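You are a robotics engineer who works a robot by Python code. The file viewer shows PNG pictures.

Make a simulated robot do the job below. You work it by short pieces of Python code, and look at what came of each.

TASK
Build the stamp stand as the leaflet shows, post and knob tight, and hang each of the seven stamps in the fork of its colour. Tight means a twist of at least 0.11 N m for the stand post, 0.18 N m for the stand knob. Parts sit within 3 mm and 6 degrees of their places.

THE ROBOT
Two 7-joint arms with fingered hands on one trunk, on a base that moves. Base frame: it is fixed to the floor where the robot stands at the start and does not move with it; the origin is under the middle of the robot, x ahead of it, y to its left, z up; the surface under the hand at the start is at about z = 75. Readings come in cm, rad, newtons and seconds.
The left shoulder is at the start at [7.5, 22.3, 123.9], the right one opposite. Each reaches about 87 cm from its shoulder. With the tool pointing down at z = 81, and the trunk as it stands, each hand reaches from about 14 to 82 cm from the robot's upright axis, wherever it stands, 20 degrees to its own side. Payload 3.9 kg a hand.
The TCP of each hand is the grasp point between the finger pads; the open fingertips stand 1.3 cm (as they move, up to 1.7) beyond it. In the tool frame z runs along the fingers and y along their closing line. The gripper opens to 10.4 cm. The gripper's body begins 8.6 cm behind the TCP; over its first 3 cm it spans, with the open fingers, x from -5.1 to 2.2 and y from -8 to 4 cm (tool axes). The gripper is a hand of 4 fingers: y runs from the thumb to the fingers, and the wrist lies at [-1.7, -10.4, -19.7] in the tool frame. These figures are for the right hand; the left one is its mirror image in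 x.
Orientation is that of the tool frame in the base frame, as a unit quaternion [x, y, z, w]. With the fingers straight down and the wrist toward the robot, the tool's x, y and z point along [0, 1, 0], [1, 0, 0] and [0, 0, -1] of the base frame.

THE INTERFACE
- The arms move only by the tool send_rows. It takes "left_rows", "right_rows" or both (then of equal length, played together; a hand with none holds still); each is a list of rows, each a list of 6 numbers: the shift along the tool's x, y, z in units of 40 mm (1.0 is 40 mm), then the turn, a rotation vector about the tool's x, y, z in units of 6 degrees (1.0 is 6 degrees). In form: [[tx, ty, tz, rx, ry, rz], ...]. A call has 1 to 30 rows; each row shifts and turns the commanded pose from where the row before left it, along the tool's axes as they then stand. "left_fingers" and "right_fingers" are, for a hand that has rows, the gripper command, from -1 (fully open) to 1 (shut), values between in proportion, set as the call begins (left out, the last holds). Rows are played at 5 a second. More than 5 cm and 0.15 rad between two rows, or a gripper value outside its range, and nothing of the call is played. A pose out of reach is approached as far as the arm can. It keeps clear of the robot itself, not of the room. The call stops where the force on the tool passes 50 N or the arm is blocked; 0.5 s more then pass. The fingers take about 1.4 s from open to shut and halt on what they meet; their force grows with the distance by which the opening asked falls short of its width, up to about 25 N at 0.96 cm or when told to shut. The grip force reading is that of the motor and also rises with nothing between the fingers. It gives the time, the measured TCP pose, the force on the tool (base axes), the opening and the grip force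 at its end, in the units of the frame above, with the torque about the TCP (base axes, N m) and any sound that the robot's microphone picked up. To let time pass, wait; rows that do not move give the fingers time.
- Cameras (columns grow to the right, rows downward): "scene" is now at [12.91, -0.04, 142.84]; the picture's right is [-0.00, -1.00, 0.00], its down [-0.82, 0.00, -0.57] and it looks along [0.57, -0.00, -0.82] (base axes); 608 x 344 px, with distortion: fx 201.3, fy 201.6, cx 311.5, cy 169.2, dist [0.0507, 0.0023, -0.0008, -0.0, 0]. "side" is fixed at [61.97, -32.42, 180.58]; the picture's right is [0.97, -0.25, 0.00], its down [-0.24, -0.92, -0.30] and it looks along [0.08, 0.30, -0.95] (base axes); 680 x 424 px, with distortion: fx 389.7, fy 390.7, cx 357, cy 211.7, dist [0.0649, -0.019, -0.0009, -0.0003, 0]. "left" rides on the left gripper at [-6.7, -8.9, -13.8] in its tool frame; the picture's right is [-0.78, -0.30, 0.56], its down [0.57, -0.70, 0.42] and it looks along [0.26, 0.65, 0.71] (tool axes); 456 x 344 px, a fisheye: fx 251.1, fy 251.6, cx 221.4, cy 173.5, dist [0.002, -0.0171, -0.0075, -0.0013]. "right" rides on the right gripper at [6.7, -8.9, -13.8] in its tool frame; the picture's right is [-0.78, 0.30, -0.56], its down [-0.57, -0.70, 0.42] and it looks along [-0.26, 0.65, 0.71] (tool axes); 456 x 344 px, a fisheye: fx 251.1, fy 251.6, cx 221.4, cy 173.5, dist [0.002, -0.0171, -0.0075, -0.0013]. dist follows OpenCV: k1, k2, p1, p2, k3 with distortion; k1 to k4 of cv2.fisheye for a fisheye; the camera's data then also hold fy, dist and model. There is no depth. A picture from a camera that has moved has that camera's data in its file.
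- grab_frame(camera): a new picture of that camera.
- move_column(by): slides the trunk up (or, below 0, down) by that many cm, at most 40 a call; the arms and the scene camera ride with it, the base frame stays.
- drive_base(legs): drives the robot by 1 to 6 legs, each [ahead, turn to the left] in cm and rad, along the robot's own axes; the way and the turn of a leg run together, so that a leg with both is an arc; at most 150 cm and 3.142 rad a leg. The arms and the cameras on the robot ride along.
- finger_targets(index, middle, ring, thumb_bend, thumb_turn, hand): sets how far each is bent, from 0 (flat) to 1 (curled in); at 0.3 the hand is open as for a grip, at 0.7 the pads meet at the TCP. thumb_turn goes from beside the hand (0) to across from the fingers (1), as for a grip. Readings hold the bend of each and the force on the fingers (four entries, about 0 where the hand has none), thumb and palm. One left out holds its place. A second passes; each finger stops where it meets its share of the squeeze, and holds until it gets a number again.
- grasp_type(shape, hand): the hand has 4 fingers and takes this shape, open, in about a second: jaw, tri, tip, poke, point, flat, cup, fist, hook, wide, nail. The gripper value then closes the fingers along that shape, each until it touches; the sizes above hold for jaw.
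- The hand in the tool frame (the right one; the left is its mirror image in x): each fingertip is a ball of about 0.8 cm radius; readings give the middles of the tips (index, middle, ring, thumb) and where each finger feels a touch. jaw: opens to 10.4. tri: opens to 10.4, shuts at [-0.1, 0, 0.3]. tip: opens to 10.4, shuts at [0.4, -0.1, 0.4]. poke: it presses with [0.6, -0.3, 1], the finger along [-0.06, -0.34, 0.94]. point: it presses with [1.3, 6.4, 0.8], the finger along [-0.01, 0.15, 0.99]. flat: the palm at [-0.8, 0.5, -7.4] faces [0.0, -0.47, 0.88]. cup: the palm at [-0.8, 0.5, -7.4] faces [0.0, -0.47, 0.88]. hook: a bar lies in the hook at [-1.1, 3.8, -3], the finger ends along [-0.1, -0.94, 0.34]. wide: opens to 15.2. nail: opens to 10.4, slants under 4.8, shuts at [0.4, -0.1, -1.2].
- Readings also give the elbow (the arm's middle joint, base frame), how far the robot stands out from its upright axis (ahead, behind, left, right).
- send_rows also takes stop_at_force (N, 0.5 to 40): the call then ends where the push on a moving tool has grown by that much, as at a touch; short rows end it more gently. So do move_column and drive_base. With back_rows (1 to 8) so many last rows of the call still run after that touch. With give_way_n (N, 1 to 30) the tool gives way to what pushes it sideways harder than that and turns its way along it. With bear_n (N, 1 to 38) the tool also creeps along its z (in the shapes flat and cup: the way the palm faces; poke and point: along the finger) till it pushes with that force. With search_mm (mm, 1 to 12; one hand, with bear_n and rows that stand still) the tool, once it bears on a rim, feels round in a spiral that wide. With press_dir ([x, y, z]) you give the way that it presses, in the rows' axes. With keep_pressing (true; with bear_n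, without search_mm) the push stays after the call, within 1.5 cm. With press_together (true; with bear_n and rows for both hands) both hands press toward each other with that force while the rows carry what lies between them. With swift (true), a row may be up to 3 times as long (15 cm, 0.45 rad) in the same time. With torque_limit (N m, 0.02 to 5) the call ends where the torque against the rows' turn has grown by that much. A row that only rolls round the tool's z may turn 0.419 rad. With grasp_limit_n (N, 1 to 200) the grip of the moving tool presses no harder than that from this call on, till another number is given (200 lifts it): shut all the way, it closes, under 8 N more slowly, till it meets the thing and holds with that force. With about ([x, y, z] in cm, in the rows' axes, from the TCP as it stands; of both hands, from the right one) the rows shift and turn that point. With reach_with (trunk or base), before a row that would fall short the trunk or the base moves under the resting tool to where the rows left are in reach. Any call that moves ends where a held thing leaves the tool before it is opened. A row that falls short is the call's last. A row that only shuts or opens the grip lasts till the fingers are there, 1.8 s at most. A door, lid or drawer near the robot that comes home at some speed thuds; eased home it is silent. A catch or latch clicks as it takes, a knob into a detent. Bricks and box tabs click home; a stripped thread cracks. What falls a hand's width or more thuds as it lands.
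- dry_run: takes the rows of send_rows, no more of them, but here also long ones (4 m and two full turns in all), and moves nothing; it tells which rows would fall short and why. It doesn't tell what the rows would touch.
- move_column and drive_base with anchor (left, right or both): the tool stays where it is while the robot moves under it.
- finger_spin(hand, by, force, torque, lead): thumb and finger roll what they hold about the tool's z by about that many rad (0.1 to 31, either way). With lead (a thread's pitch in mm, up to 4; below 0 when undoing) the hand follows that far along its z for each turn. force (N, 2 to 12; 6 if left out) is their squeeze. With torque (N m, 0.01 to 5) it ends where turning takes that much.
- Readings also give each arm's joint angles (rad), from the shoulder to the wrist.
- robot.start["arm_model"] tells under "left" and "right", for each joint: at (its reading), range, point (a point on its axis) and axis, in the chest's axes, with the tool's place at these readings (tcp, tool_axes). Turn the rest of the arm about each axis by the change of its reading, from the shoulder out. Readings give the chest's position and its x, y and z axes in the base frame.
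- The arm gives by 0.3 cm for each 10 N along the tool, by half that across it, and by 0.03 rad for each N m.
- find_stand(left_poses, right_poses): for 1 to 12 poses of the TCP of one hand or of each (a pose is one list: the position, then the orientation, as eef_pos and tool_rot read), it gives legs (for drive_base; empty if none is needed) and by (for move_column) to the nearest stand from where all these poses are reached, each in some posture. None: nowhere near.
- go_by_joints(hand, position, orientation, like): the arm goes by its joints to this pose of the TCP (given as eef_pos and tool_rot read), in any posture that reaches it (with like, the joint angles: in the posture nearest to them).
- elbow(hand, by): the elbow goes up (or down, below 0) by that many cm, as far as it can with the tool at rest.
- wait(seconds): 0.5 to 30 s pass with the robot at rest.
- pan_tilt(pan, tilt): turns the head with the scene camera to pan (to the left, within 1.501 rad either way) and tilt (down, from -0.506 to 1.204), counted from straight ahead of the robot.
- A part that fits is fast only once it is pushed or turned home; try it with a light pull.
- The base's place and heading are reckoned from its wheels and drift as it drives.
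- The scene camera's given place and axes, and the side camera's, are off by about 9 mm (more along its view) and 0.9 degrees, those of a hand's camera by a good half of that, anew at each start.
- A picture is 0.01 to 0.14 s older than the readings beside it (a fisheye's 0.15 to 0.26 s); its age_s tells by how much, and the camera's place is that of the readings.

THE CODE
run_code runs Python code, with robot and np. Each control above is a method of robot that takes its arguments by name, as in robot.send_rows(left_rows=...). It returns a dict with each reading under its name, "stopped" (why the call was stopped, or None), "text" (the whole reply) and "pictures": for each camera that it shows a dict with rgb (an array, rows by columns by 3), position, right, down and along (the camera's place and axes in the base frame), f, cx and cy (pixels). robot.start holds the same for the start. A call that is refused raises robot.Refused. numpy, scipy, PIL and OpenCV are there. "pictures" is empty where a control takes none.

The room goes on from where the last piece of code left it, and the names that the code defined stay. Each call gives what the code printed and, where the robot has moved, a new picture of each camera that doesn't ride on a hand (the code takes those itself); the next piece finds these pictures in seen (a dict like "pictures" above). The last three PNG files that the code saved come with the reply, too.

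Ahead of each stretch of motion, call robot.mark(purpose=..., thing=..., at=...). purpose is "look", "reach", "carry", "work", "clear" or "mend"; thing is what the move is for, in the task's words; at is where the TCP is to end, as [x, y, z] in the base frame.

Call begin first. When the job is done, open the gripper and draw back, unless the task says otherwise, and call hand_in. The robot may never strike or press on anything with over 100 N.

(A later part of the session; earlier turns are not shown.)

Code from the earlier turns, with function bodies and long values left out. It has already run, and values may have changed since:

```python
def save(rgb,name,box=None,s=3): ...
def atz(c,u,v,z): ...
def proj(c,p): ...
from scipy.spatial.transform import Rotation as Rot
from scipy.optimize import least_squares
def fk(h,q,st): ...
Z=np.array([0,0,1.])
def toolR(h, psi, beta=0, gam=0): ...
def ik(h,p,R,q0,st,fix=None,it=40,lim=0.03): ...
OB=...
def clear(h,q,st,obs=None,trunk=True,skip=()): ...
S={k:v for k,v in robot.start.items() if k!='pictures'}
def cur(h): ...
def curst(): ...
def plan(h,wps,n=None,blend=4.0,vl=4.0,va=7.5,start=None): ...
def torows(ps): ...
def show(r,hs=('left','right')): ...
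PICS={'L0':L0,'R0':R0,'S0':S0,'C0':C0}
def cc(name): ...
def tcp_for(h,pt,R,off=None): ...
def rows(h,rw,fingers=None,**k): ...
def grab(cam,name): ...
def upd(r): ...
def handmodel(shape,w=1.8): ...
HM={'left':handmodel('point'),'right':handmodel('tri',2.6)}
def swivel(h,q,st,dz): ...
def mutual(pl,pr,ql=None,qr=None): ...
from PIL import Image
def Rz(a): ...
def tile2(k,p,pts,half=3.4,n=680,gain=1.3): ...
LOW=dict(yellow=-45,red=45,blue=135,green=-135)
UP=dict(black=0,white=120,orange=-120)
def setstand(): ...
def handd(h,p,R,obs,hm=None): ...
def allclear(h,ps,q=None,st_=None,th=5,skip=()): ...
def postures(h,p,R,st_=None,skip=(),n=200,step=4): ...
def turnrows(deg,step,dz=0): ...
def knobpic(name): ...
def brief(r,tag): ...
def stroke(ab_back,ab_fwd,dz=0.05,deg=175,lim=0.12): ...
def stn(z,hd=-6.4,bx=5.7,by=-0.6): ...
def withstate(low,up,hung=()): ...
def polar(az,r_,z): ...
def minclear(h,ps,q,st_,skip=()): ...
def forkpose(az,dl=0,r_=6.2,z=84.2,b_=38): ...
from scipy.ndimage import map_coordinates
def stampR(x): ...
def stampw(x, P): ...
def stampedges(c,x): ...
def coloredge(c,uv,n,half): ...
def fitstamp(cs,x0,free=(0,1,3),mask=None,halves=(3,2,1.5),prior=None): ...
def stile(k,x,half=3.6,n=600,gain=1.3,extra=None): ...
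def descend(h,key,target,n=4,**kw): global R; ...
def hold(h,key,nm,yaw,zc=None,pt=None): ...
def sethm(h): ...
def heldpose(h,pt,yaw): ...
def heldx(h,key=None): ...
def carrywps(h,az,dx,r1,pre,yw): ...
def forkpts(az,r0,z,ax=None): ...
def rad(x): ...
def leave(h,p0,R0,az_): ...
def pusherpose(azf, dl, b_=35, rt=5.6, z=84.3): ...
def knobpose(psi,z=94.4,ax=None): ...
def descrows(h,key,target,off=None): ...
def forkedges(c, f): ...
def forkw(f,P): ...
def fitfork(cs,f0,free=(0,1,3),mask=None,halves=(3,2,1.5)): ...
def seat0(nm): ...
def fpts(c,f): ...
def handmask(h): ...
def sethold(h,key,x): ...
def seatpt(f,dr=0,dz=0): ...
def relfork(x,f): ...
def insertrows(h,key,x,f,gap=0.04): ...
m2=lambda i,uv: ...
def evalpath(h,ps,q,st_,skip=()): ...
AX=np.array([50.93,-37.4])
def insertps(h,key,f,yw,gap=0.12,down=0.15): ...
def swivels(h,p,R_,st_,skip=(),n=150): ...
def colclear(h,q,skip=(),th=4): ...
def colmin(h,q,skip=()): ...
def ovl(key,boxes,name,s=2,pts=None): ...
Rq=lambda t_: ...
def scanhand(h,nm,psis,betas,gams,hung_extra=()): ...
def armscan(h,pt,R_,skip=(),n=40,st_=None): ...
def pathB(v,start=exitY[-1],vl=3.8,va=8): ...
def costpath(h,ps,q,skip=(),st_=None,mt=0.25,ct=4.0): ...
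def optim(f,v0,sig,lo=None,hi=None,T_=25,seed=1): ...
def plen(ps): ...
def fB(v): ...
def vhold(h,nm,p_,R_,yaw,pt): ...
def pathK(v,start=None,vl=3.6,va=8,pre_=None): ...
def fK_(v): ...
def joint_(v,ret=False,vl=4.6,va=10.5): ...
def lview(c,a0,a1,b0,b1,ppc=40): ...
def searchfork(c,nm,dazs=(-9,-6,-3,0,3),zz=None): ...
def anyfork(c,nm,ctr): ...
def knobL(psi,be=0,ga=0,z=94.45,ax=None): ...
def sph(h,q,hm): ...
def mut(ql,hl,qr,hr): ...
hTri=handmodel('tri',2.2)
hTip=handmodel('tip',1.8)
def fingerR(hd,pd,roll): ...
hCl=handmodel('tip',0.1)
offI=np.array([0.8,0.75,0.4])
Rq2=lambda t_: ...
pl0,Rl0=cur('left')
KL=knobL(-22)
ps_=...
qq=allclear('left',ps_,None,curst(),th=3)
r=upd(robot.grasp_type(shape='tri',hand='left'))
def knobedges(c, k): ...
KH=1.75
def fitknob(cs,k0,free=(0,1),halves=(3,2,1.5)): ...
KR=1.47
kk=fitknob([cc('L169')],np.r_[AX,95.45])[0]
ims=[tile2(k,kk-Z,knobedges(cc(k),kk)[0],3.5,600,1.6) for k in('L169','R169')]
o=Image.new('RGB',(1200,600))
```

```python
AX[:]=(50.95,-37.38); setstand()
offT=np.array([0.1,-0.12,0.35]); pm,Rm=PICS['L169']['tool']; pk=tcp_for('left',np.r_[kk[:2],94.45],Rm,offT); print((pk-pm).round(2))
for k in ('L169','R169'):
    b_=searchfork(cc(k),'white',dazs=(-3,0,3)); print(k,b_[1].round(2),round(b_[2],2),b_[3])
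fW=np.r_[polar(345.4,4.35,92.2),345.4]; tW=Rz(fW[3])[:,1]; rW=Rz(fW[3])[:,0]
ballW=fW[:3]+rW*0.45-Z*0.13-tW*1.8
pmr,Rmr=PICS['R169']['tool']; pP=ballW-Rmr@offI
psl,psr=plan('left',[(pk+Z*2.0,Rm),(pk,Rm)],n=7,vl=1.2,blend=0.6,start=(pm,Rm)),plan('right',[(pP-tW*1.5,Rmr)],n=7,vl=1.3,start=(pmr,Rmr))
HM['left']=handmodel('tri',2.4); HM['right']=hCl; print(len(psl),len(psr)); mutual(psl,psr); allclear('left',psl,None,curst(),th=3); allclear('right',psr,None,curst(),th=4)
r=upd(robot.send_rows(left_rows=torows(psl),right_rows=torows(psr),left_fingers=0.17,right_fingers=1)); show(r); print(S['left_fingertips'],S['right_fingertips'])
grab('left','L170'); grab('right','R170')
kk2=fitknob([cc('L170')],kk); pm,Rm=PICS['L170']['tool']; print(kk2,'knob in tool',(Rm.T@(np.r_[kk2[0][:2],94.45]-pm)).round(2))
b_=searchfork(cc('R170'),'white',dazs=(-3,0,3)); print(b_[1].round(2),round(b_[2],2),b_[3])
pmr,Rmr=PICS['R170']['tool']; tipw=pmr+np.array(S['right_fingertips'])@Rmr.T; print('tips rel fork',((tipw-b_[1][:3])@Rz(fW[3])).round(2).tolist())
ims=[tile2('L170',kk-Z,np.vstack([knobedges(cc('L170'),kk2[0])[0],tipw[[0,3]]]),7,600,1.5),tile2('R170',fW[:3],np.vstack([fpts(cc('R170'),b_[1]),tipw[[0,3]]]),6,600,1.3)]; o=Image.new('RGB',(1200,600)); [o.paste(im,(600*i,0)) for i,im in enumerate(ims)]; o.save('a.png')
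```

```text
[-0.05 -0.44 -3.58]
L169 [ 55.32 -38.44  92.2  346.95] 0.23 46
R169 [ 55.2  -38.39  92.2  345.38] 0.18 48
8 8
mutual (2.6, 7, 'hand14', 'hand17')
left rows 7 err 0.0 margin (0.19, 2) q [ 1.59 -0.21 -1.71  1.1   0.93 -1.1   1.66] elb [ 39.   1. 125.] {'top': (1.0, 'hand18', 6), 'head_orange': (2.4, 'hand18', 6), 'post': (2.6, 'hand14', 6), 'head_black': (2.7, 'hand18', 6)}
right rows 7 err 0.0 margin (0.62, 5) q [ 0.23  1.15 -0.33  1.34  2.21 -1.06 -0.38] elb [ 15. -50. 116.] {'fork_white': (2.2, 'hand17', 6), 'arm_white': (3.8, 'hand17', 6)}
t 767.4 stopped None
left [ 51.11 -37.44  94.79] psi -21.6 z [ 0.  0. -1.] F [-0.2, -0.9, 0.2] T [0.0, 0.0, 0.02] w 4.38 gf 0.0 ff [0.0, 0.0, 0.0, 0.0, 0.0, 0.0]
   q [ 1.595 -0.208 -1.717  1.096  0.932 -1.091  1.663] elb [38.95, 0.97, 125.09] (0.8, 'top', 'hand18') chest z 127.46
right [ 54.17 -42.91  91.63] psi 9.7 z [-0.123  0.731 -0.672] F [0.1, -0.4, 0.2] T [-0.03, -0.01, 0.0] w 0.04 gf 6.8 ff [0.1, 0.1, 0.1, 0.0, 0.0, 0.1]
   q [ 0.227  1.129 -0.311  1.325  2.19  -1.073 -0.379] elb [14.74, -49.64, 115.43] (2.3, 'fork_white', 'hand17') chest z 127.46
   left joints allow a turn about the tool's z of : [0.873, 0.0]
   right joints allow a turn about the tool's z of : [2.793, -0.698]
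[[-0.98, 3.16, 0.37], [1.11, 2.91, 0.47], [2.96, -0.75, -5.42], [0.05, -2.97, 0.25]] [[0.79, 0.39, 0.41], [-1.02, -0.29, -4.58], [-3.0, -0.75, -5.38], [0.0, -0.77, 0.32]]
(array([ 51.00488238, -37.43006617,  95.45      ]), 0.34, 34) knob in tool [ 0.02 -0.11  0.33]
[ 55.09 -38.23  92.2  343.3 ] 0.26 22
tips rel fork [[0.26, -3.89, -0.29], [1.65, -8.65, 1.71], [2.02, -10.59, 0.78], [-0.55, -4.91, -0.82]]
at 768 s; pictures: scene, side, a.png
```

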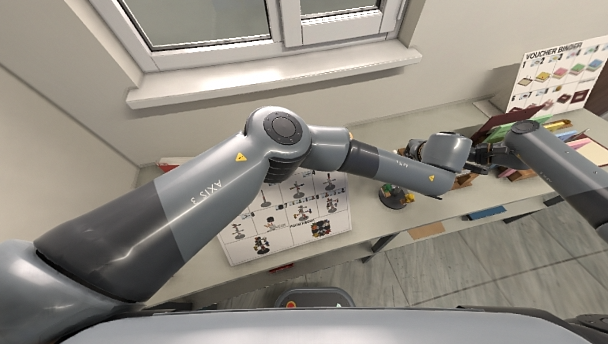

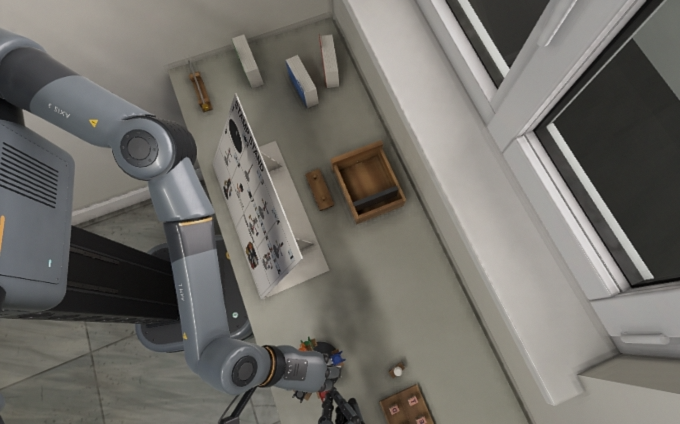

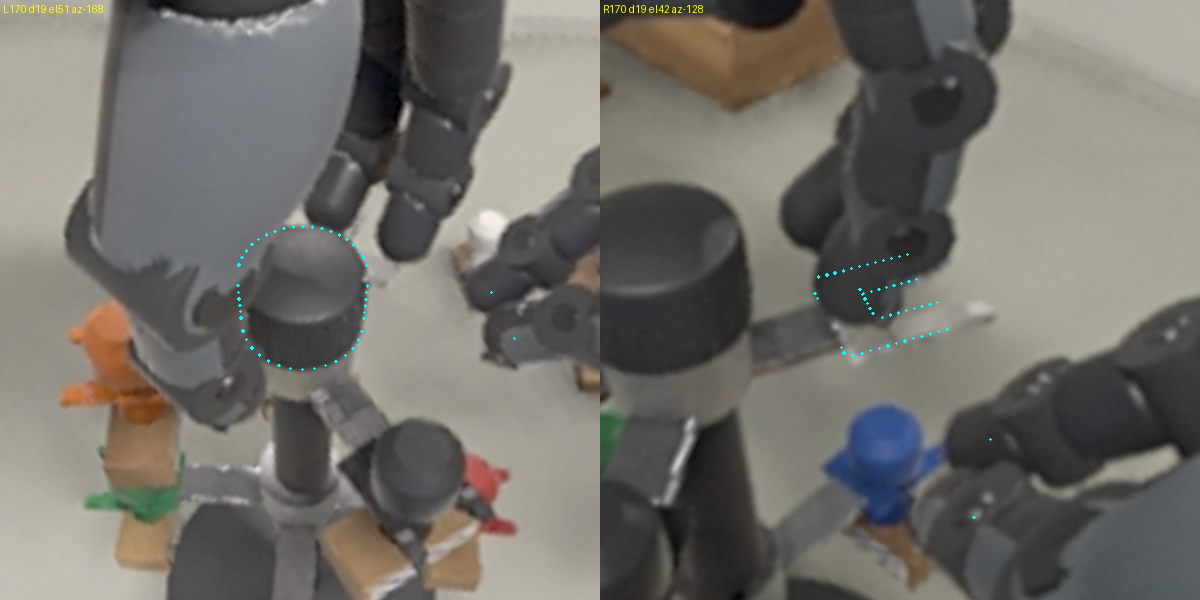

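```python
rows('left',[[0]*6]*5,fingers=1,grasp_limit_n=20)
grab('left','L171'); grab('right','R171')
def heads(key,ups=225.3,low=232.8,names=('black','orange','yellow')):
    c=cc(key); o={}
    for nm in names:
        a=(ups+UP[nm]) if nm in UP else (low+LOW[nm]); r_=4.4 if nm in UP else 5.35; z=93.05 if nm in UP else 85.17
        try: x,e,n=fitstamp([c],np.r_[polar(a,r_,z),a-90,0,0],free=(0,1,3)); o[nm]=x; print('  ',nm,x[:4].round(2),'r %.2f az %.1f'%rad(x),round(e,2),n)
        except Exception as ex: print('  ',nm,ex)
    return o
for k in ('L170','L171'): print(k); o_=heads(k)
print('R171'); o2_=heads('R171',names=('black','blue'))
save(PICS['L171']['rgb'],'a.png',s=2); save(PICS['R171']['rgb'],'b.png',s=2)
```

```text
t 770.3 stopped None
left [ 51.08 -37.47  94.78] psi -21.6 z [ 0.002  0.001 -1.   ] F [0.4, -2.5, 0.9] T [-0.01, -0.02, -0.01] w 1.94 gf 14.1 ff [9.0, 6.3, 0.1, 0.1, 12.9, 0.1]
   q [ 1.595 -0.206 -1.717  1.101  0.93  -1.093  1.667] elb [38.95, 0.97, 125.09] (1.0, 'top', 'hand18') chest z 127.59
   left_mean force : [0.49, -0.66, 0.02]
   left_touch : [[-0.42, 1.13, 0.51], [0.86, 1.17, 0.42], None, [0.09, -1.43, 0.25]]
   right_mean force : [-0.08, 0.07, -0.11]
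   left joints allow a turn about the tool's z of : [0.873, 0.0]
   tips [[-0.89, 1.65, 0.42], [1.1, 1.72, 0.36], [3.06, -0.54, -6.41], [-0.05, -2.08, 0.26]]
L170
   black [ 48.   -40.65  93.05 134.06] r 4.41 az 228.0 0.31 150
   orange [ 49.85 -33.17  93.05  17.36] r 4.35 az 104.6 0.36 120
   yellow [ 45.67 -38.17  85.17  95.2 ] r 5.33 az 188.6 0.4 122
L171
   black [ 48.   -40.64  93.05 134.37] r 4.40 az 227.9 0.25 144
   orange [ 49.87 -33.19  93.05  14.13] r 4.33 az 104.5 0.28 152
   yellow [ 45.68 -38.15  85.17  95.02] r 5.32 az 188.3 0.51 126
R171
   black [ 47.9  -40.71  93.05 136.82] r 4.52 az 227.5 0.36 154
   blue [ 56.19 -36.68  85.17 274.89] r 5.28 az 7.6 0.22 121
at 770 s; pictures: scene, side, a.png, b.png
```

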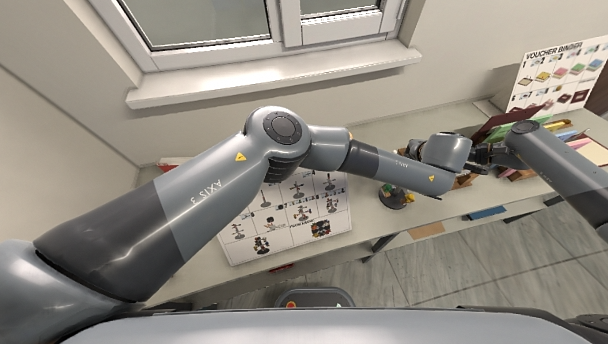

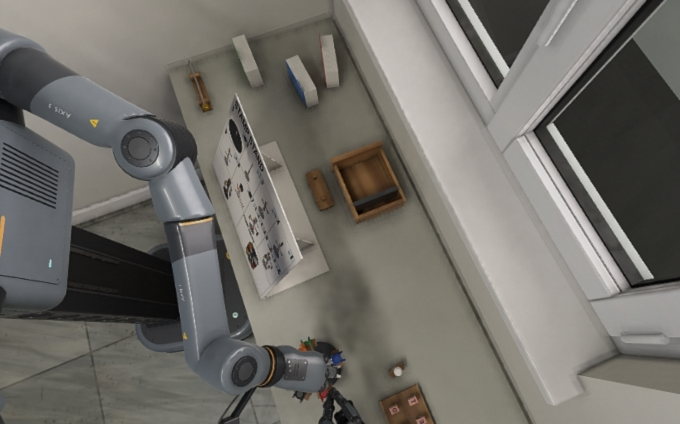

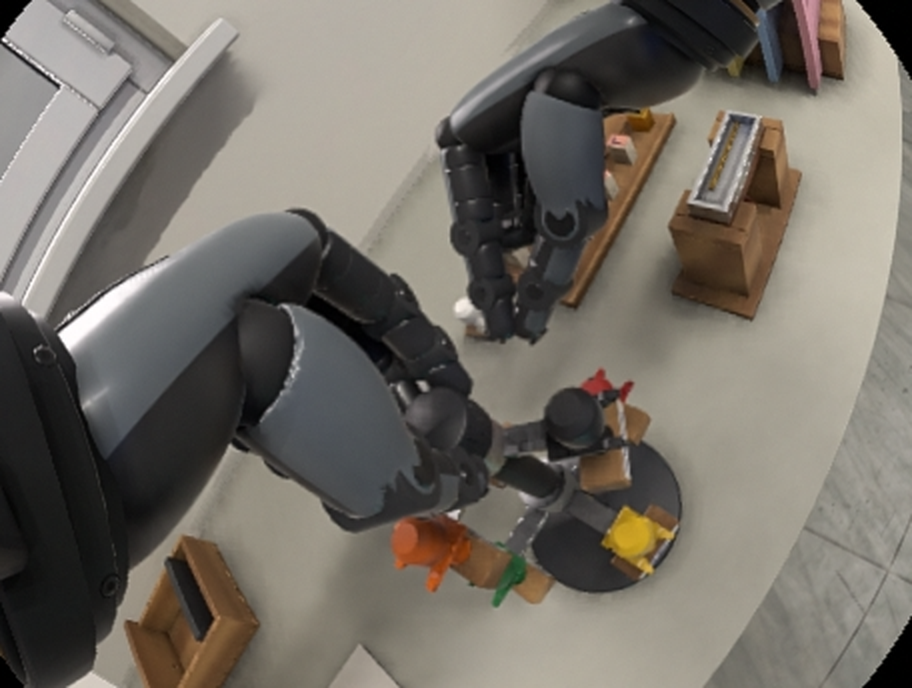

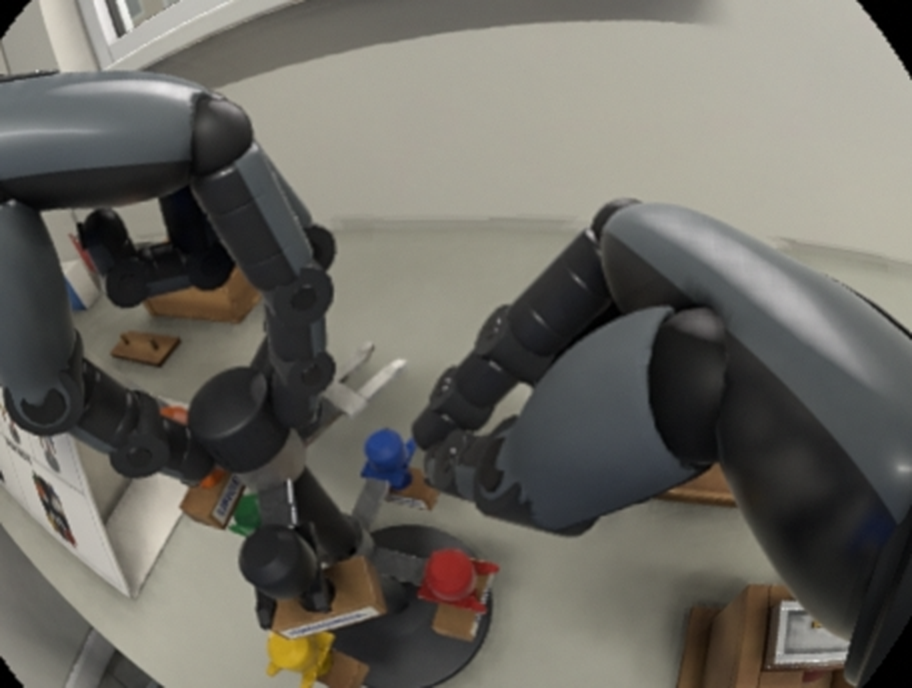

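```python
b_=searchfork(cc('R171'),'white',dazs=(-3,0,3)); print(b_[1].round(2),round(b_[2],2),b_[3])
pmr,Rmr=PICS['R171']['tool']; tipw=pmr+np.array(S['right_fingertips'])@Rmr.T
fWm=b_[1].copy(); fWm[3]=345.4; rel=(tipw[0]-fWm[:3])@Rz(fWm[3]); print('index rel fork',rel.round(2))
tile2('R171',fW[:3],np.vstack([fpts(cc('R171'),b_[1]),tipw[[0,3]]]),5,700,1.3).save('a.png')
```

```text
[ 55.19 -38.44  92.2  345.2 ] 0.15 29
index rel fork [ 0.09 -3.95 -0.39]
at 770 s; pictures: a.png
```

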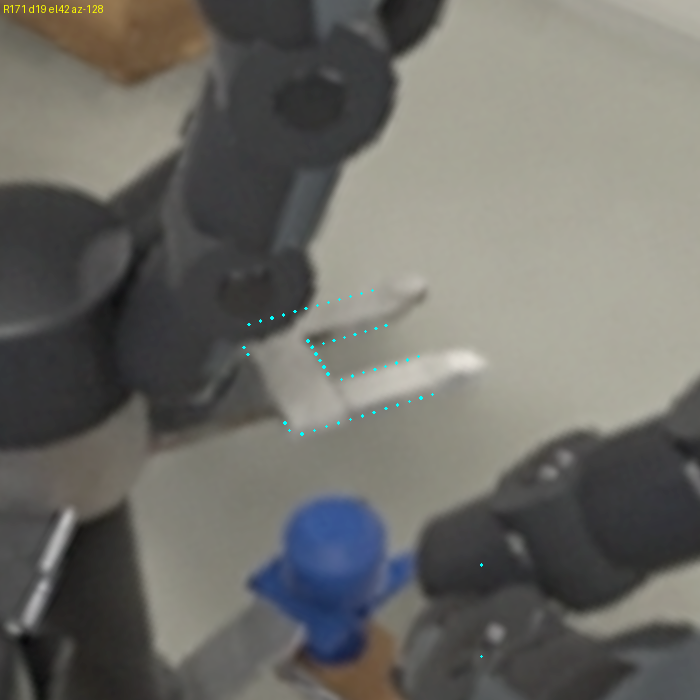

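```python
Rf=Rz(345.4)
def shiftrows(Rm_,dvs): return [[float(v) for v in Rm_.T@np.array(dv)/4]+[0,0,0] for dv in dvs]
dvs=[Rf@np.array(v) for v in [(0.12,0.35,0.09),(0.15,0.5,0.11),(0.08,0.5,0.05),(0,0.35,0)]+[(0,0.11,0)]*10]
robot.mark(purpose='mend',thing='upper star',at=[float(a) for a in (pmr+sum(dvs)).round(1)])
r=rows('right',shiftrows(Rmr,dvs),stop_at_force=5); show(r,('left',))
grab('left','L172'); grab('right','R172')
print('L172'); o_=heads('L172',ups=228); print('R172'); o2_=heads('R172',ups=228,names=('black','blue'))
save(PICS['L172']['rgb'],'a.png',s=2); save(PICS['R172']['rgb'],'b.png',s=2)
```

```text
t 773.0 stopped stopped in row 11 (right hand): the force on the tool changed by as much as was asked; the commanded pose now lies on the row's line, as far along as the tool got
right [ 55.09 -40.86  92.15] psi 9.5 z [-0.121  0.732 -0.671] F [0.6, -2.0, -1.1] T [-0.01, 0.02, -0.01] w 0.04 gf 6.6 ff [0.1, 0.0, 0.0, 0.1, 0.1, 0.1]
   q [ 0.236  1.141 -0.347  1.389  2.187 -1.014 -0.333] elb [15.07, -49.66, 115.85] (0.9, 'fork_white', 'hand17') chest z 127.58
   left_touch : [[-0.5, 1.19, 0.36], [0.75, 1.23, 0.39], None, [0.03, -1.46, 0.2]]
   right joints allow a turn about the tool's z of : [2.793, -0.873]
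   stopped in row 11 (right hand) : the force on the tool changed by as much as was asked; the commanded pose now lies on the row's line, as far along as the tool got
   tips [[0.66, 0.19, 0.37], [-1.16, -0.22, -5.68], [-2.96, -0.41, -6.41], [-0.15, -0.57, 0.23]]
t 773.0 stopped stopped in row 11 (right hand): the force on the tool changed by as much as was asked; the commanded pose now lies on the row's line, as far along as the tool got
left [ 51.28 -37.37  94.85] psi -21.3 z [ 0.001 -0.002 -1.   ] F [2.1, -0.5, -0.1] T [0.0, -0.03, 0.05] w 1.77 gf 19.8 ff [11.4, 10.9, 0.1, 0.0, 19.3, 0.1]
   q [ 1.595 -0.201 -1.717  1.11   0.927 -1.096  1.67 ] elb [39.26, 1.97, 124.87] (1.0, 'top', 'hand18') chest z 127.58
   left_touch : [[-0.5, 1.19, 0.36], [0.75, 1.23, 0.39], None, [0.03, -1.46, 0.2]]
   right joints allow a turn about the tool's z of : [2.793, -0.873]
   stopped in row 11 (right hand) : the force on the tool changed by as much as was asked; the commanded pose now lies on the row's line, as far along as the tool got
L172
   black [ 48.2  -40.61  93.05 137.21] r 4.24 az 229.6 0.44 114
   orange [ 49.84 -33.18  93.05  17.52] r 4.34 az 104.8 0.31 143
   yellow [ 45.85 -38.26  85.17  94.77] r 5.18 az 189.7 0.59 127
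R172
   black [ 48.18 -40.7   93.05 137.41] r 4.32 az 230.2 0.46 146
   blue [ 56.28 -36.32  85.17 282.35] r 5.44 az 11.3 0.29 121
at 773 s; pictures: scene, side, a.png, b.png
```

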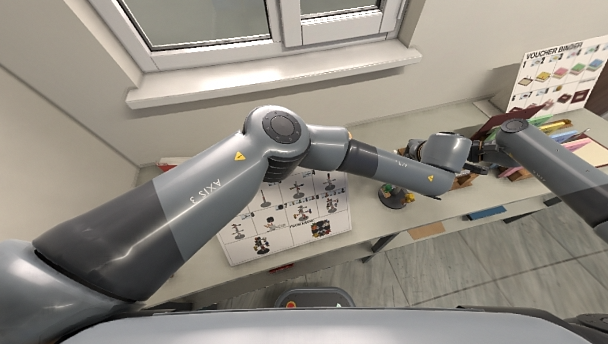

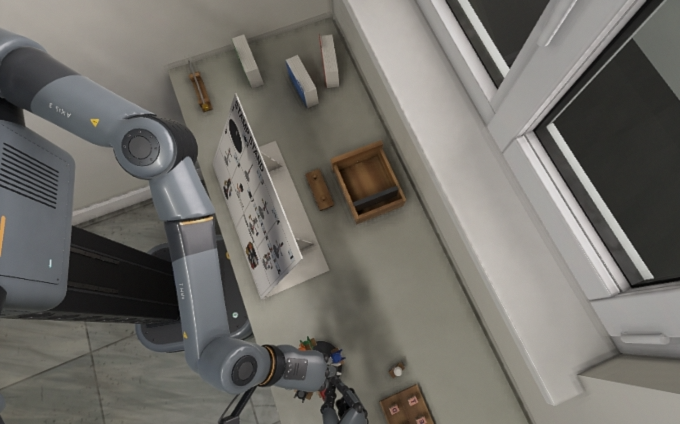

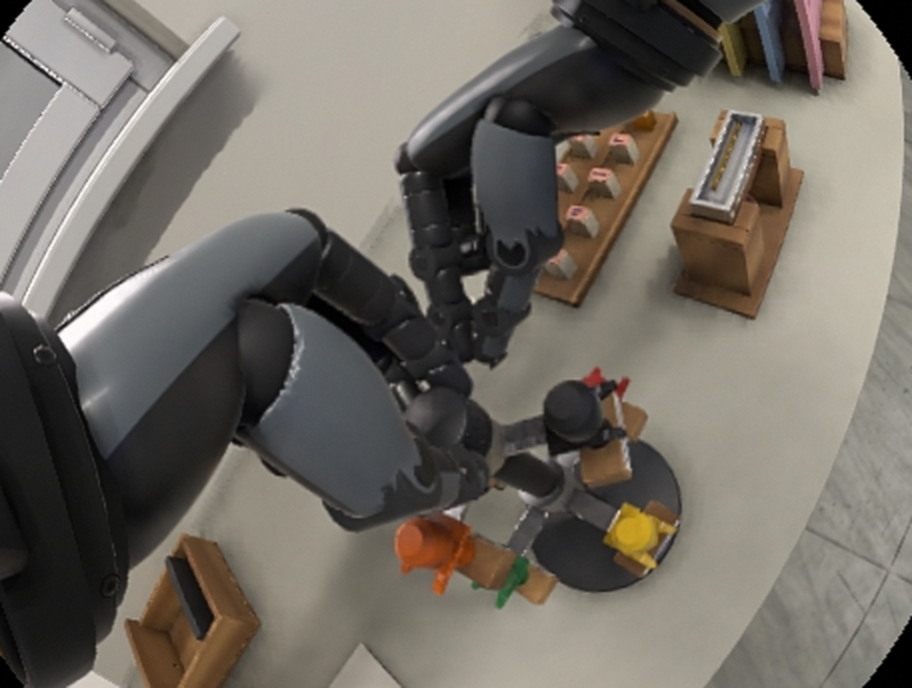

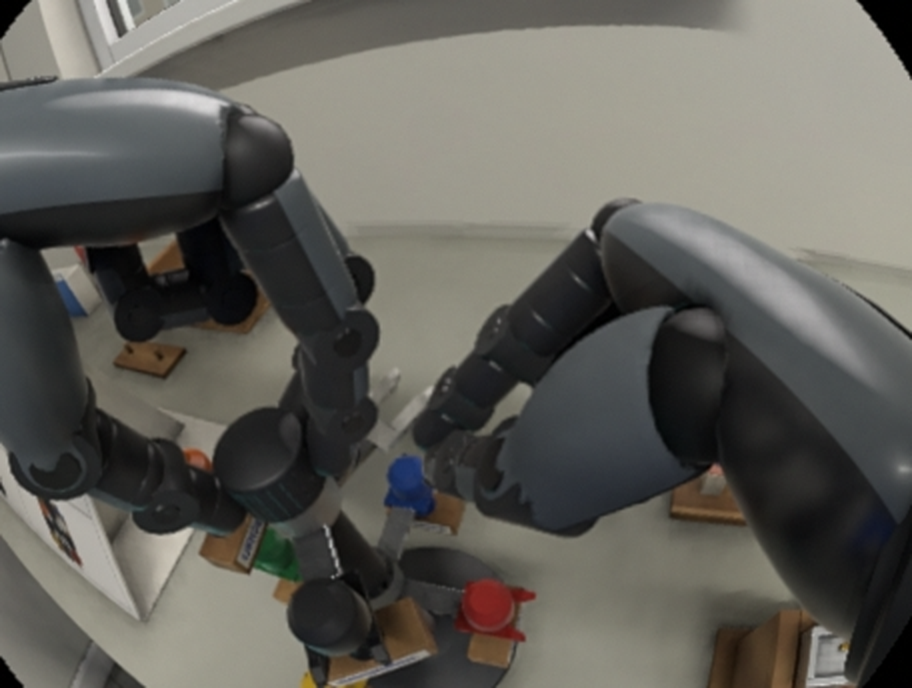

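```python
def meanF(n=1):
    r=upd(robot.send_rows(left_rows=[[0]*6]*2,right_rows=[[0]*6]*2)); return r
r=rows('left',[[0,0,0,0,0,0.25]]*8,torque_limit=0.16,about=[0.03,-0.12,0]); show(r,('right',))
grab('left','L173'); grab('right','R173')
def starrot(kL,kR=None,ups=228,low=234):
    o=heads(kL,ups=ups,low=low); v=o['black'][:2]-o['orange'][:2]; up=np.degrees(np.arctan2(v[1],v[0]))%360-30
    ctr_=(o['black'][:2]+o['orange'][:2])/2+Rz(up+120)[:2,0]*2.19; v=o['yellow'][:2]-ctr_; lo_=np.degrees(np.arctan2(v[1],v[0]))%360+45
    print(kL,'upper %.1f lower %.1f rel %.1f'%(up,lo_,up-lo_),'ctr',ctr_.round(2)); return up,lo_
for k in ('L171','L172','L173'): starrot(k)
```

```text
t 775.6 stopped None
left [ 51.05 -37.47  94.83] psi -33.0 z [ 0.004  0.005 -1.   ] F [1.8, -0.9, 0.4] T [0.01, 0.01, 0.23] w 1.81 gf 19.9 ff [10.0, 11.6, 0.0, 0.1, 21.0, 0.1]
   q [ 1.588 -0.133 -1.723  1.176  0.906 -0.97   1.515] elb [40.46, 3.08, 125.03] (0.8, 'top', 'hand18') chest z 127.58
   left_touch : [[-0.63, 1.2, 0.42], [0.93, 1.22, 0.44], None, [0.08, -1.36, 0.17]]
   left joints allow a turn about the tool's z of : [0.698, -0.175]
   tips [[-0.89, 1.65, 0.42], [1.1, 1.72, 0.36], [3.05, -0.43, -6.35], [-0.12, -1.9, 0.33]]
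t 775.6 stopped None
right [ 54.89 -41.05  92.02] psi 9.5 z [-0.12   0.731 -0.672] F [-0.5, -2.5, 0.0] T [-0.05, 0.0, 0.0] w 0.04 gf 7.2 ff [0.0, 0.1, 0.0, 0.1, 0.0, 0.0]
   q [ 0.236  1.143 -0.346  1.389  2.189 -1.014 -0.335] elb [15.1, -49.76, 115.75] (1.0, 'fork_white', 'hand17') chest z 127.58
   left_touch : [[-0.63, 1.2, 0.42], [0.93, 1.22, 0.44], None, [0.08, -1.36, 0.17]]
   left joints allow a turn about the tool's z of : [0.698, -0.175]
   black [ 48.01 -40.65  93.05 135.36] r 4.40 az 228.1 0.31 144
   orange [ 49.87 -33.19  93.05  14.21] r 4.33 az 104.5 0.28 151
   yellow [ 45.68 -38.18  85.17  95.  ] r 5.33 az 188.6 0.5 130
L171 upper 226.0 lower 232.7 rel -6.7 ctr [ 51.06 -37.45]
   black [ 48.2  -40.61  93.05 137.21] r 4.24 az 229.6 0.44 114
   orange [ 49.84 -33.18  93.05  17.52] r 4.34 az 104.8 0.31 143
   yellow [ 45.87 -38.29  85.17 101.41] r 5.16 az 190.1 0.5 128
L172 upper 227.5 lower 234.9 rel -7.3 ctr [ 51.16 -37.37]
   black [ 48.26 -40.65  93.05 137.18] r 4.24 az 230.5 0.37 142
   orange [ 49.85 -33.16  93.05  15.78] r 4.36 az 104.6 0.3 145
   yellow [ 45.74 -38.15  85.17 100.59] r 5.26 az 188.5 0.33 127
L173 upper 228.0 lower 233.3 rel -5.3 ctr [ 51.19 -37.36]
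at 776 s; pictures: scene, side
```

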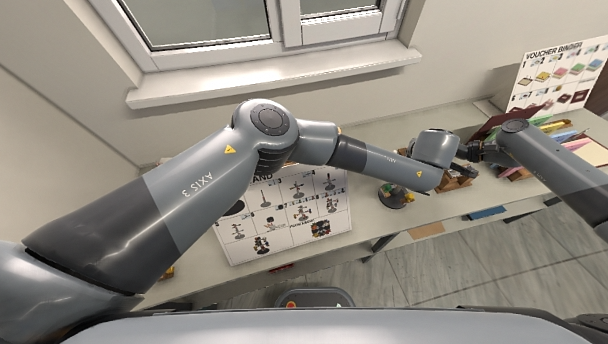

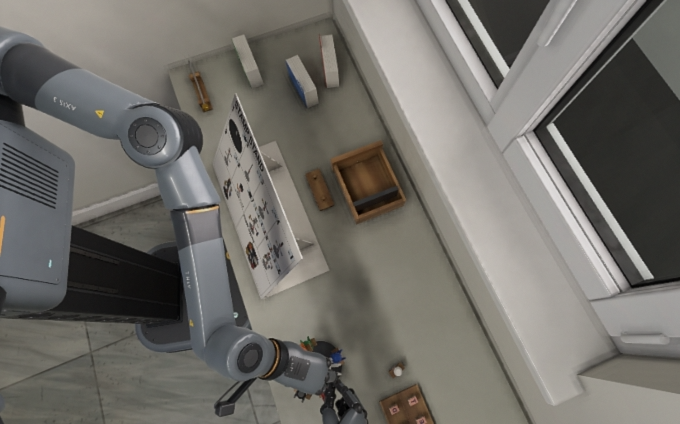

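```python
def patchshift(k0,k1,P,half=9):
    c0,c1=cc(k0),cc(k1); uv=np.array(proj(c0,np.array([P]))).reshape(-1); uv1=np.array(proj(c1,np.array([P]))).reshape(-1)
    g=np.arange(-half,half+1.); X,Y=np.meshgrid(g,g); f0=c0['rgb'].astype(np.float32); f1=c1['rgb'].astype(np.float32)
    T0=np.stack([map_coordinates(f0[...,k],[Y+uv[1],X+uv[0]],order=1) for k in range(3)]); W=np.exp(-(X**2+Y**2)/(2*(half*0.6)**2))
    def fn(d): 
        T1=np.stack([map_coordinates(f1[...,k],[Y+uv[1]+d[1],X+uv[0]+d[0]],order=1) for k in range(3)]); return ((T1-T0)*W).ravel()
    s_=least_squares(fn,[0.01,0.01],diff_step=None,x_scale=1,jac='3-point',loss='soft_l1',f_scale=6); 
    a=atz(c0,uv[0],uv[1],P[2]); b=atz(c0,uv[0]+s_.x[0],uv[1]+s_.x[1],P[2]); return np.array(b)[:2]-np.array(a)[:2]
def moved(k0,k1,ups=227.5,low=234.5,names=('black','white','red','blue','yellow')):
    for nm in names:
        a=(ups+UP[nm]) if nm in UP else (low+LOW[nm]); r_=4.4 if nm in UP else 5.35; z=(93.3 if nm!='white' else 92.2) if nm in UP else 85.4
        d_=patchshift(k0,k1,polar(a,r_,z)); v=Rz(a)[:2,:2].T@d_; print('  ',nm,'shift',d_.round(3),'radial %.2f  turn %.1f deg'%(v[0],np.degrees(v[1]/r_)))
print('R172->R173'); moved('R172','R173',names=('black','white','red','blue'))
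print('L171->L172'); moved('L171','L172',ups=226,low=232.8,names=('black','orange','yellow'))
a_,b_=PICS['R172']['rgb'],PICS['R173']['rgb']; box=(100,160,280,340)
o=Image.new('RGB',(1440,720)); o.paste(Image.fromarray(a_).crop(box).resize((720,720),Image.BICUBIC),(0,0)); o.paste(Image.fromarray(b_).crop(box).resize((720,720),Image.BICUBIC),(720,0)); o.save('a.png')
```

```text
R172->R173
   black shift [0.396 0.309] radial -0.50  turn 1.1 deg
   white shift [-0.014  0.002] radial -0.01  turn -0.0 deg
   red shift [-0.022 -0.008] radial 0.00  turn -0.2 deg
   blue shift [-0.037 -0.025] radial -0.04  turn -0.2 deg
L171->L172
   black shift [ 0.205 -0.214] radial 0.01  turn 3.9 deg
   orange shift [-0.179 -0.152] radial -0.10  turn 2.8 deg
   yellow shift [ 0.03  -0.267] radial 0.01  turn 2.9 deg
at 776 s; pictures: a.png
```

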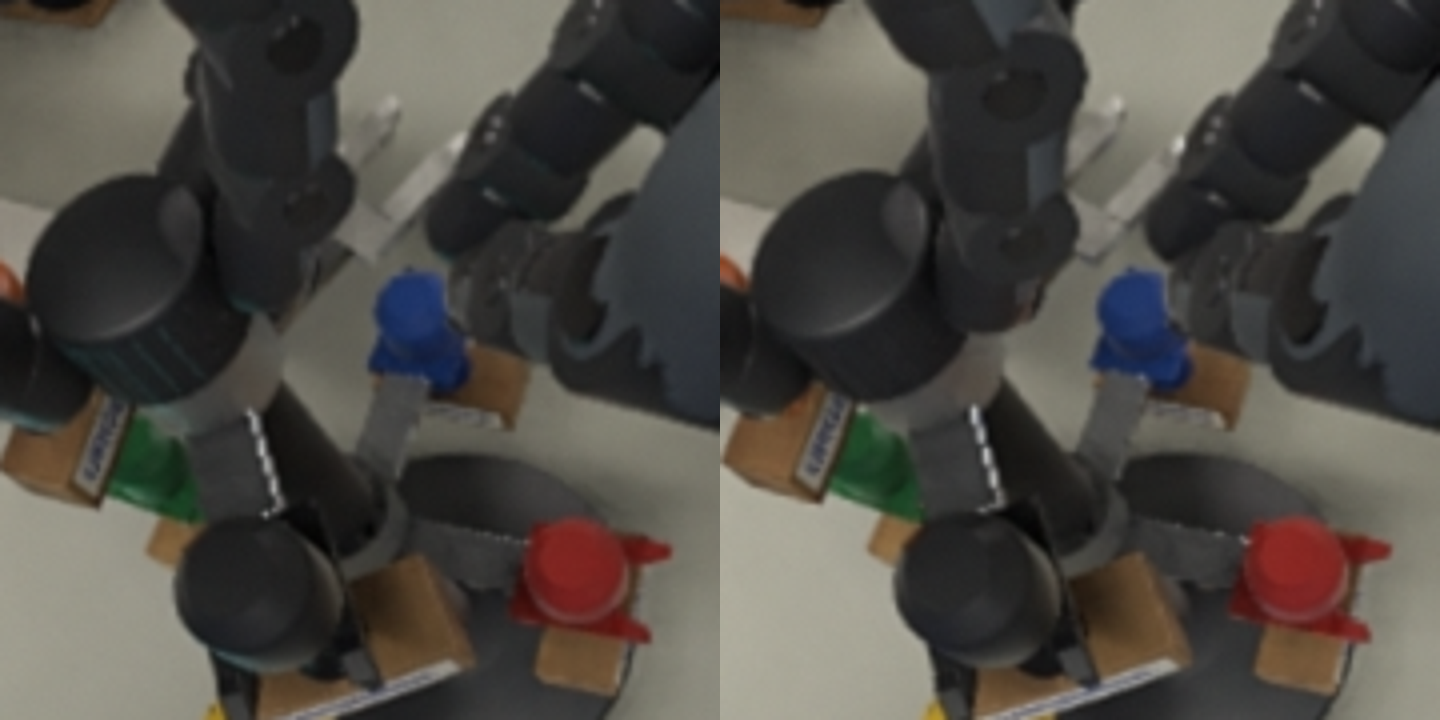

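```python
pmr,Rmr=PICS['R173']['tool']; Rf=Rz(351)
r=rows('right',shiftrows(Rmr,[Rf@np.array([0,0.088,0])]*8),stop_at_force=7.5); show(r,('left',))
grab('left','L174'); grab('right','R174')
print('L173->L174'); moved('L173','L174',ups=229,low=235.5,names=('black','orange','yellow'))
starrot('L174',ups=232,low=235.5)
o=Image.new('RGB',(1440,720)); box=(180,160,360,340)
for i,k in enumerate(('L173','L174')): o.paste(Image.fromarray(PICS[k]['rgb']).crop(box).resize((720,720),Image.BICUBIC),(720*i,0))
o.save('a.png'); Image.fromarray(PICS['R174']['rgb']).crop((100,160,280,340)).resize((720,720),Image.BICUBIC).save('b.png')
```

```text
t 777.5 stopped None
right [ 55.07 -40.45  92.32] psi 9.7 z [-0.123  0.731 -0.672] F [-0.4, -7.3, -0.5] T [-0.03, 0.0, 0.01] w 0.04 gf 6.8 ff [0.0, 0.0, 0.0, 0.0, 0.1, 0.1]
   q [ 0.234  1.145 -0.349  1.408  2.18  -1.    -0.319] elb [15.1, -49.76, 115.75] (0.9, 'fork_white', 'hand17') chest z 127.53
   left_touch : [[-0.51, 1.01, 0.46], [0.97, 1.2, 0.3], None, [0.18, -1.48, 0.23]]
   right joints allow a turn about the tool's z of : [2.793, -0.873]
   tips [[0.71, 0.1, 0.31], [-1.16, -0.22, -5.68], [-2.96, -0.41, -6.41], [-0.2, -0.61, 0.22]]
t 777.5 stopped None
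left [ 50.97 -37.29  94.75] psi -33.1 z [ 0.004  0.005 -1.   ] F [-1.2, 3.1, 1.4] T [0.01, -0.02, 0.25] w 1.84 gf 19.7 ff [8.2, 10.9, 0.0, 0.0, 21.3, 0.0]
   q [ 1.587 -0.131 -1.723  1.178  0.906 -0.97   1.515] elb [40.44, 2.98, 125.26] (0.8, 'top', 'hand18') chest z 127.53
   left_touch : [[-0.51, 1.01, 0.46], [0.97, 1.2, 0.3], None, [0.18, -1.48, 0.23]]
   right joints allow a turn about the tool's z of : [2.793, -0.873]
L173->L174
   black shift [ 0.152 -0.105] radial -0.02  turn 2.4 deg
   orange shift [-0.173  0.029] radial 0.08  turn 2.0 deg
   yellow shift [ 0.085 -0.108] radial -0.06  turn 1.3 deg
   black [ 48.29 -40.73  93.05 141.77] r 4.28 az 231.6 0.54 105
   orange [ 49.04 -33.23  93.05  18.15] r 4.57 az 114.7 0.32 112
   yellow [ 45.79 -38.16  85.17  98.69] r 5.21 az 188.6 0.25 146
L174 upper 234.3 lower 235.7 rel -1.4 ctr [ 50.85 -37.2 ]
at 778 s; pictures: scene, side, a.png, b.png
```

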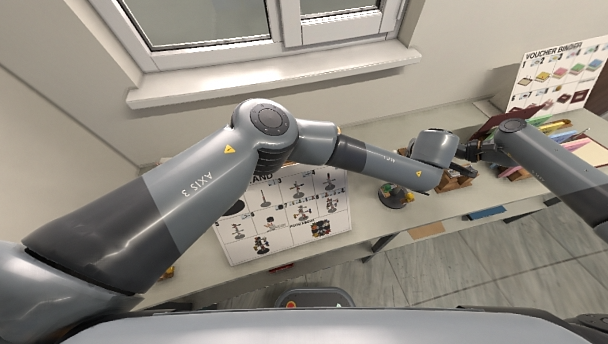

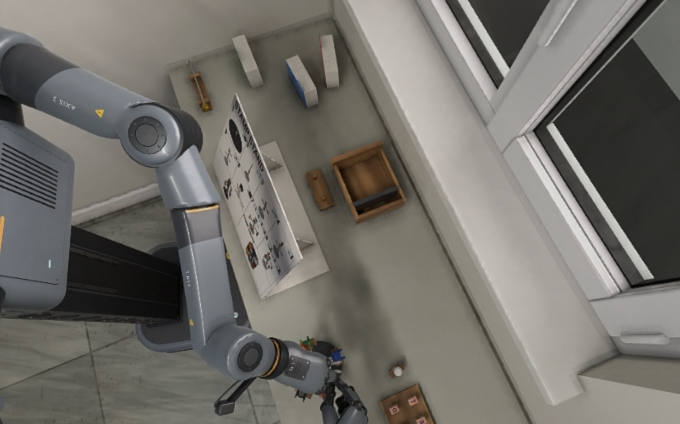

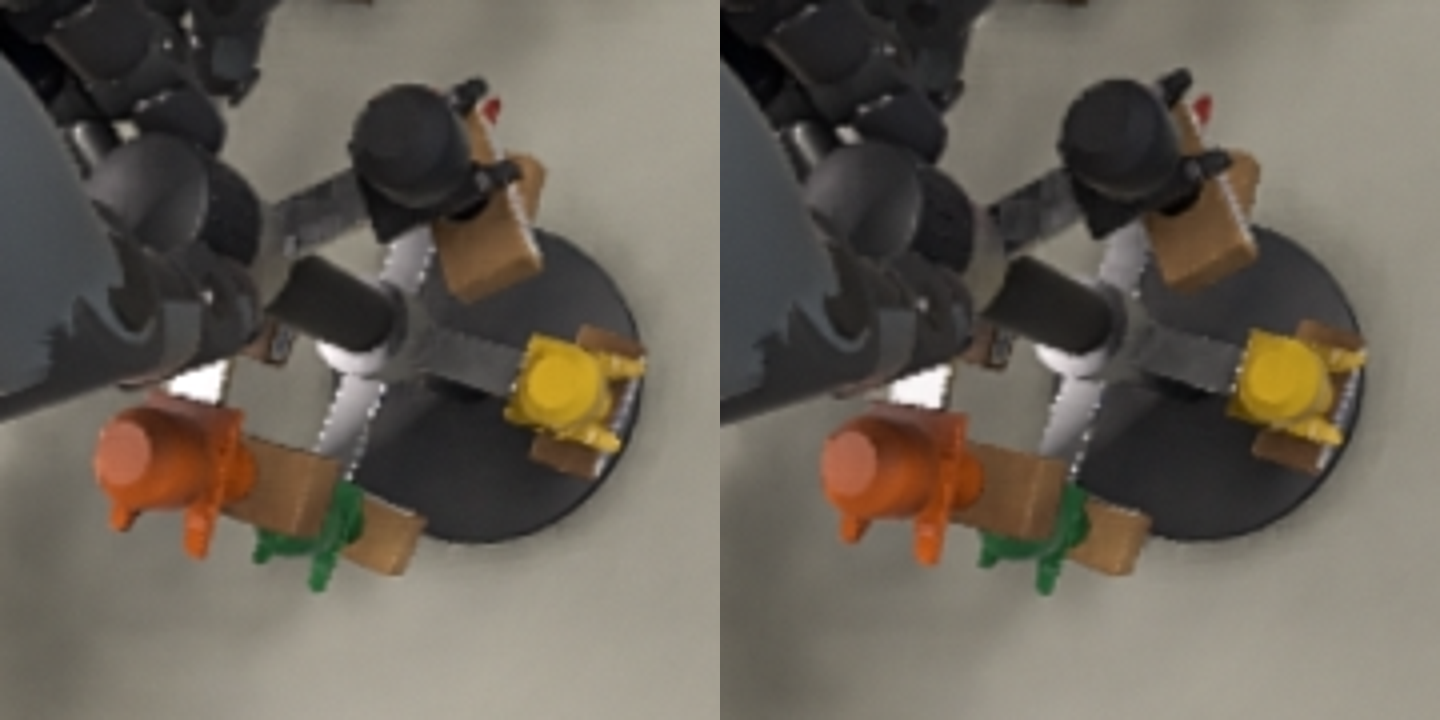

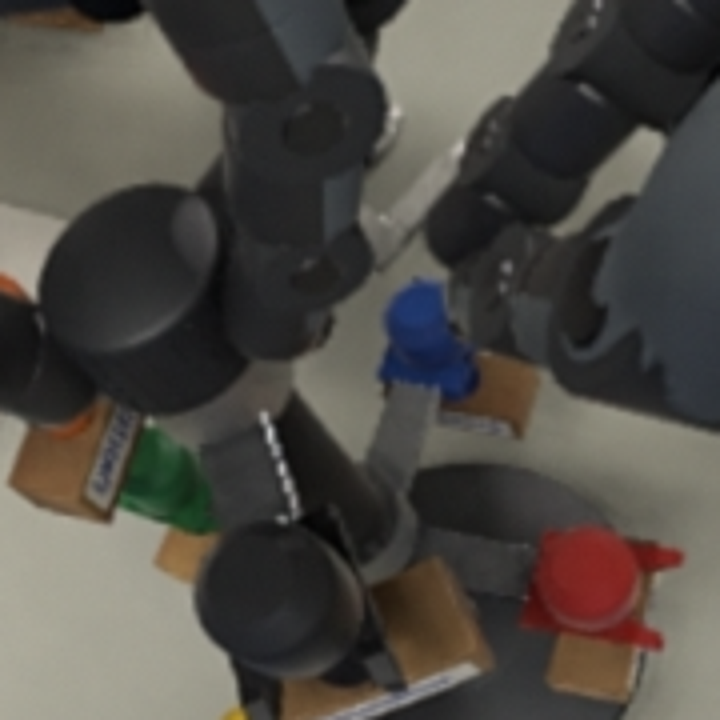

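```python
for dg in (12,20,28,36):
    d=robot.dry_run(left_rows=[[0,0,0,0,0,-2/6]]*(dg//2)); print(dg,d['text'][:400].replace('\n',' | '))
ql_=np.array(S['left_joint angles']); pl0,Rl0=cur('left')
for dz in (0,-8,-14,6):
    qq=swivel('left',ql_,curst(),dz) if dz else ql_.copy(); o=[]
    for a in range(4,41,4):
        qq,e=ik('left',pl0,Rz(a)@Rl0,qq,curst()); o.append('%d:%.2f'%(a,qq[1]))
    print(dz,o,fk('left',qq,curst())[2][3].round(0))
```

```text
12 every row is in reach | left fingertips at the last pose, as now bent (base frame): [[52.2, -38.7, 94.4], [53.0, -37.0, 94.5], [51.8, -34.5, 101.2], [49.2, -36.6, 94.6]]
20 every row is in reach | left fingertips at the last pose, as now bent (base frame): [[52.3, -38.5, 94.4], [53.0, -36.7, 94.5], [51.3, -34.4, 101.2], [49.1, -36.9, 94.6]]
28 every row is in reach | left fingertips at the last pose, as now bent (base frame): [[52.5, -38.3, 94.4], [52.8, -36.5, 94.5], [50.9, -34.4, 101.2], [49.1, -37.1, 94.6]]
36 every row is in reach | left fingertips at the last pose, as now bent (base frame): [[52.6, -38.1, 94.4], [52.7, -36.2, 94.5], [50.5, -34.4, 101.2], [49.0, -37.4, 94.6]]
0 ['4:-0.15', '8:-0.18', '12:-0.20', '16:-0.23', '20:-0.27', '24:-0.30', '28:-0.34', '32:-0.37', '36:-0.37', '40:-0.37'] [ 36.  -2. 124.]
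-8 ['4:-0.21', '8:-0.24', '12:-0.27', '16:-0.30', '20:-0.33', '24:-0.37', '28:-0.37', '32:-0.37', '36:-0.37', '40:-0.37'] [ 36.  -2. 124.]
-14 ['4:-0.37', '8:-0.37', '12:-0.37', '16:-0.37', '20:-0.37', '24:-0.37', '28:-0.37', '32:-0.37', '36:-0.37', '40:-0.37'] [ 36.  -2. 124.]
6 ['4:-0.20', '8:-0.22', '12:-0.24', '16:-0.27', '20:-0.30', '24:-0.33', '28:-0.37', '32:-0.37', '36:-0.37', '40:-0.37'] [ 36.  -2. 125.]
at 778 s; pictures: scene, side
```

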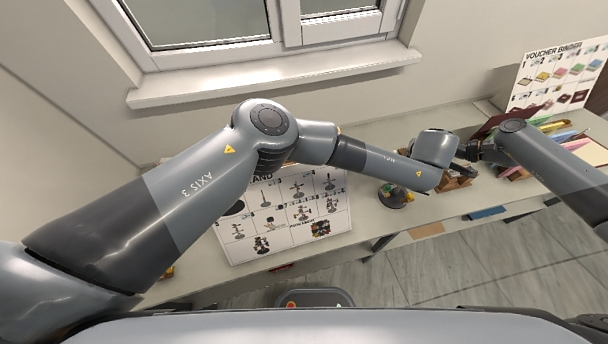

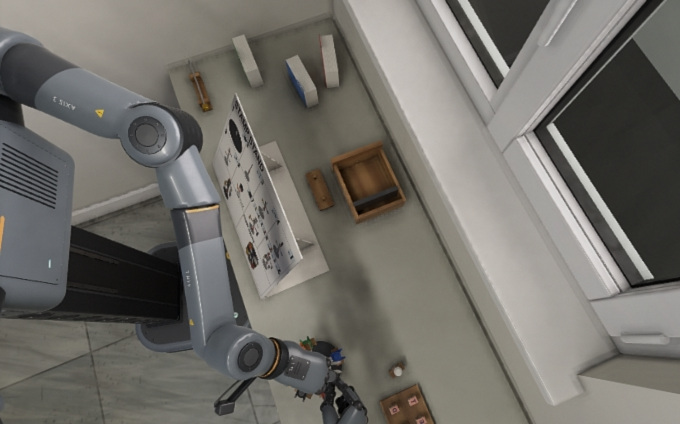

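```python
withstate(235,229,['red','blue','green','yellow','black','orange'])
offI=np.array([0.79,0.39,0.41]); pr0,Rr0=cur('right'); ball0=pr0+Rr0@offI; print(ball0.round(2))
def ballpose(b,psi,be=48): R_=toolR('right',psi,be,0); return (np.array(b,float)-R_@offI,R_)
azK=229; Cb=polar(azK,4.5,92.07)+Rz(azK)[:,1]*2.9
HM['left']=hTri; HM['right']=hCl
for psiC,beC in ((35,48),(30,52),(40,50)):
    ps_=plan('right',[ballpose(ball0+[-0.3,-1.7,0],10),ballpose((53,-43.8,92.1),(10+psiC)/2,(48+beC)/2),ballpose(Cb,psiC,beC)],vl=1.5,va=6,blend=1.0)
    qq=allclear('right',ps_,None,curst(),th=3); mutual([cur('left')],ps_)
    Pc=ballpose(Cb-Rz(azK)[:,1]*1.3,psiC,beC); qc,_=ik('right',*Pc,qq,curst()); ql2=ql_.copy(); o=[]
    for a in (0,12,24,32):
        ql2,_=ik('left',pl0,Rz(a)@Rl0,ql2,curst()); o.append(mut(ql2,hTri,qc,hCl))
    print(o, clear('right',qc,curst(),skip=('fork_black','head_black','arm_black')))
```

```text
[ 55.31 -39.56  92.63]
right rows 7 err 0.0 margin (0.45, 6) q [ 0.47  1.03 -0.41  1.02  2.14 -1.56 -0.68] elb [ 21. -48. 115.] {'fork_white': (1.4, 'hand17', 0), 'head_black': (2.4, 'hand17', 6), 'fork_black': (2.6, 'hand17', 6)}
mutual (1.3, 0, 'hand14', 'hand19')
[(0.9, 'hand14', 'hand16'), (1.4, 'hand14', 'hand16'), (2.1, 'hand14', 'hand16'), (3.1, 'hand14', 'hand16')] (2.4, 'top', 'hand17')
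right rows 7 err 0.0 margin (0.47, 6) q [ 0.43  1.03 -0.38  1.01  2.19 -1.53 -0.62] elb [ 20. -48. 115.] {'fork_white': (1.4, 'hand17', 0), 'fork_black': (2.4, 'hand19', 6), 'head_black': (2.6, 'hand17', 6)}
mutual (1.3, 0, 'hand14', 'hand19')
[(1.4, 'hand14', 'hand16'), (2.0, 'hand14', 'hand16'), (2.6, 'hand14', 'hand16'), (3.6, 'hand14', 'hand16')] (2.5, 'block_black', 'hand19')
right rows 8 err 0.0 margin (0.32, 6) q [ 0.58  0.97 -0.44  0.86  2.1  -1.68 -0.74] elb [ 24. -47. 115.] {'fork_white': (1.4, 'hand17', 0), 'head_black': (2.4, 'hand17', 7), 'fork_black': (2.5, 'hand17', 7), 'arm_black': (2.9, 'hand17', 7)}
mutual (1.3, 0, 'hand14', 'hand19')
[(0.7, 'hand14', 'hand16'), (1.2, 'hand14', 'hand16'), (1.8, 'hand14', 'hand16'), (2.8, 'hand14', 'hand16')] (2.3, 'top', 'hand17')
at 778 s; pictures: none, as the robot has not moved
```

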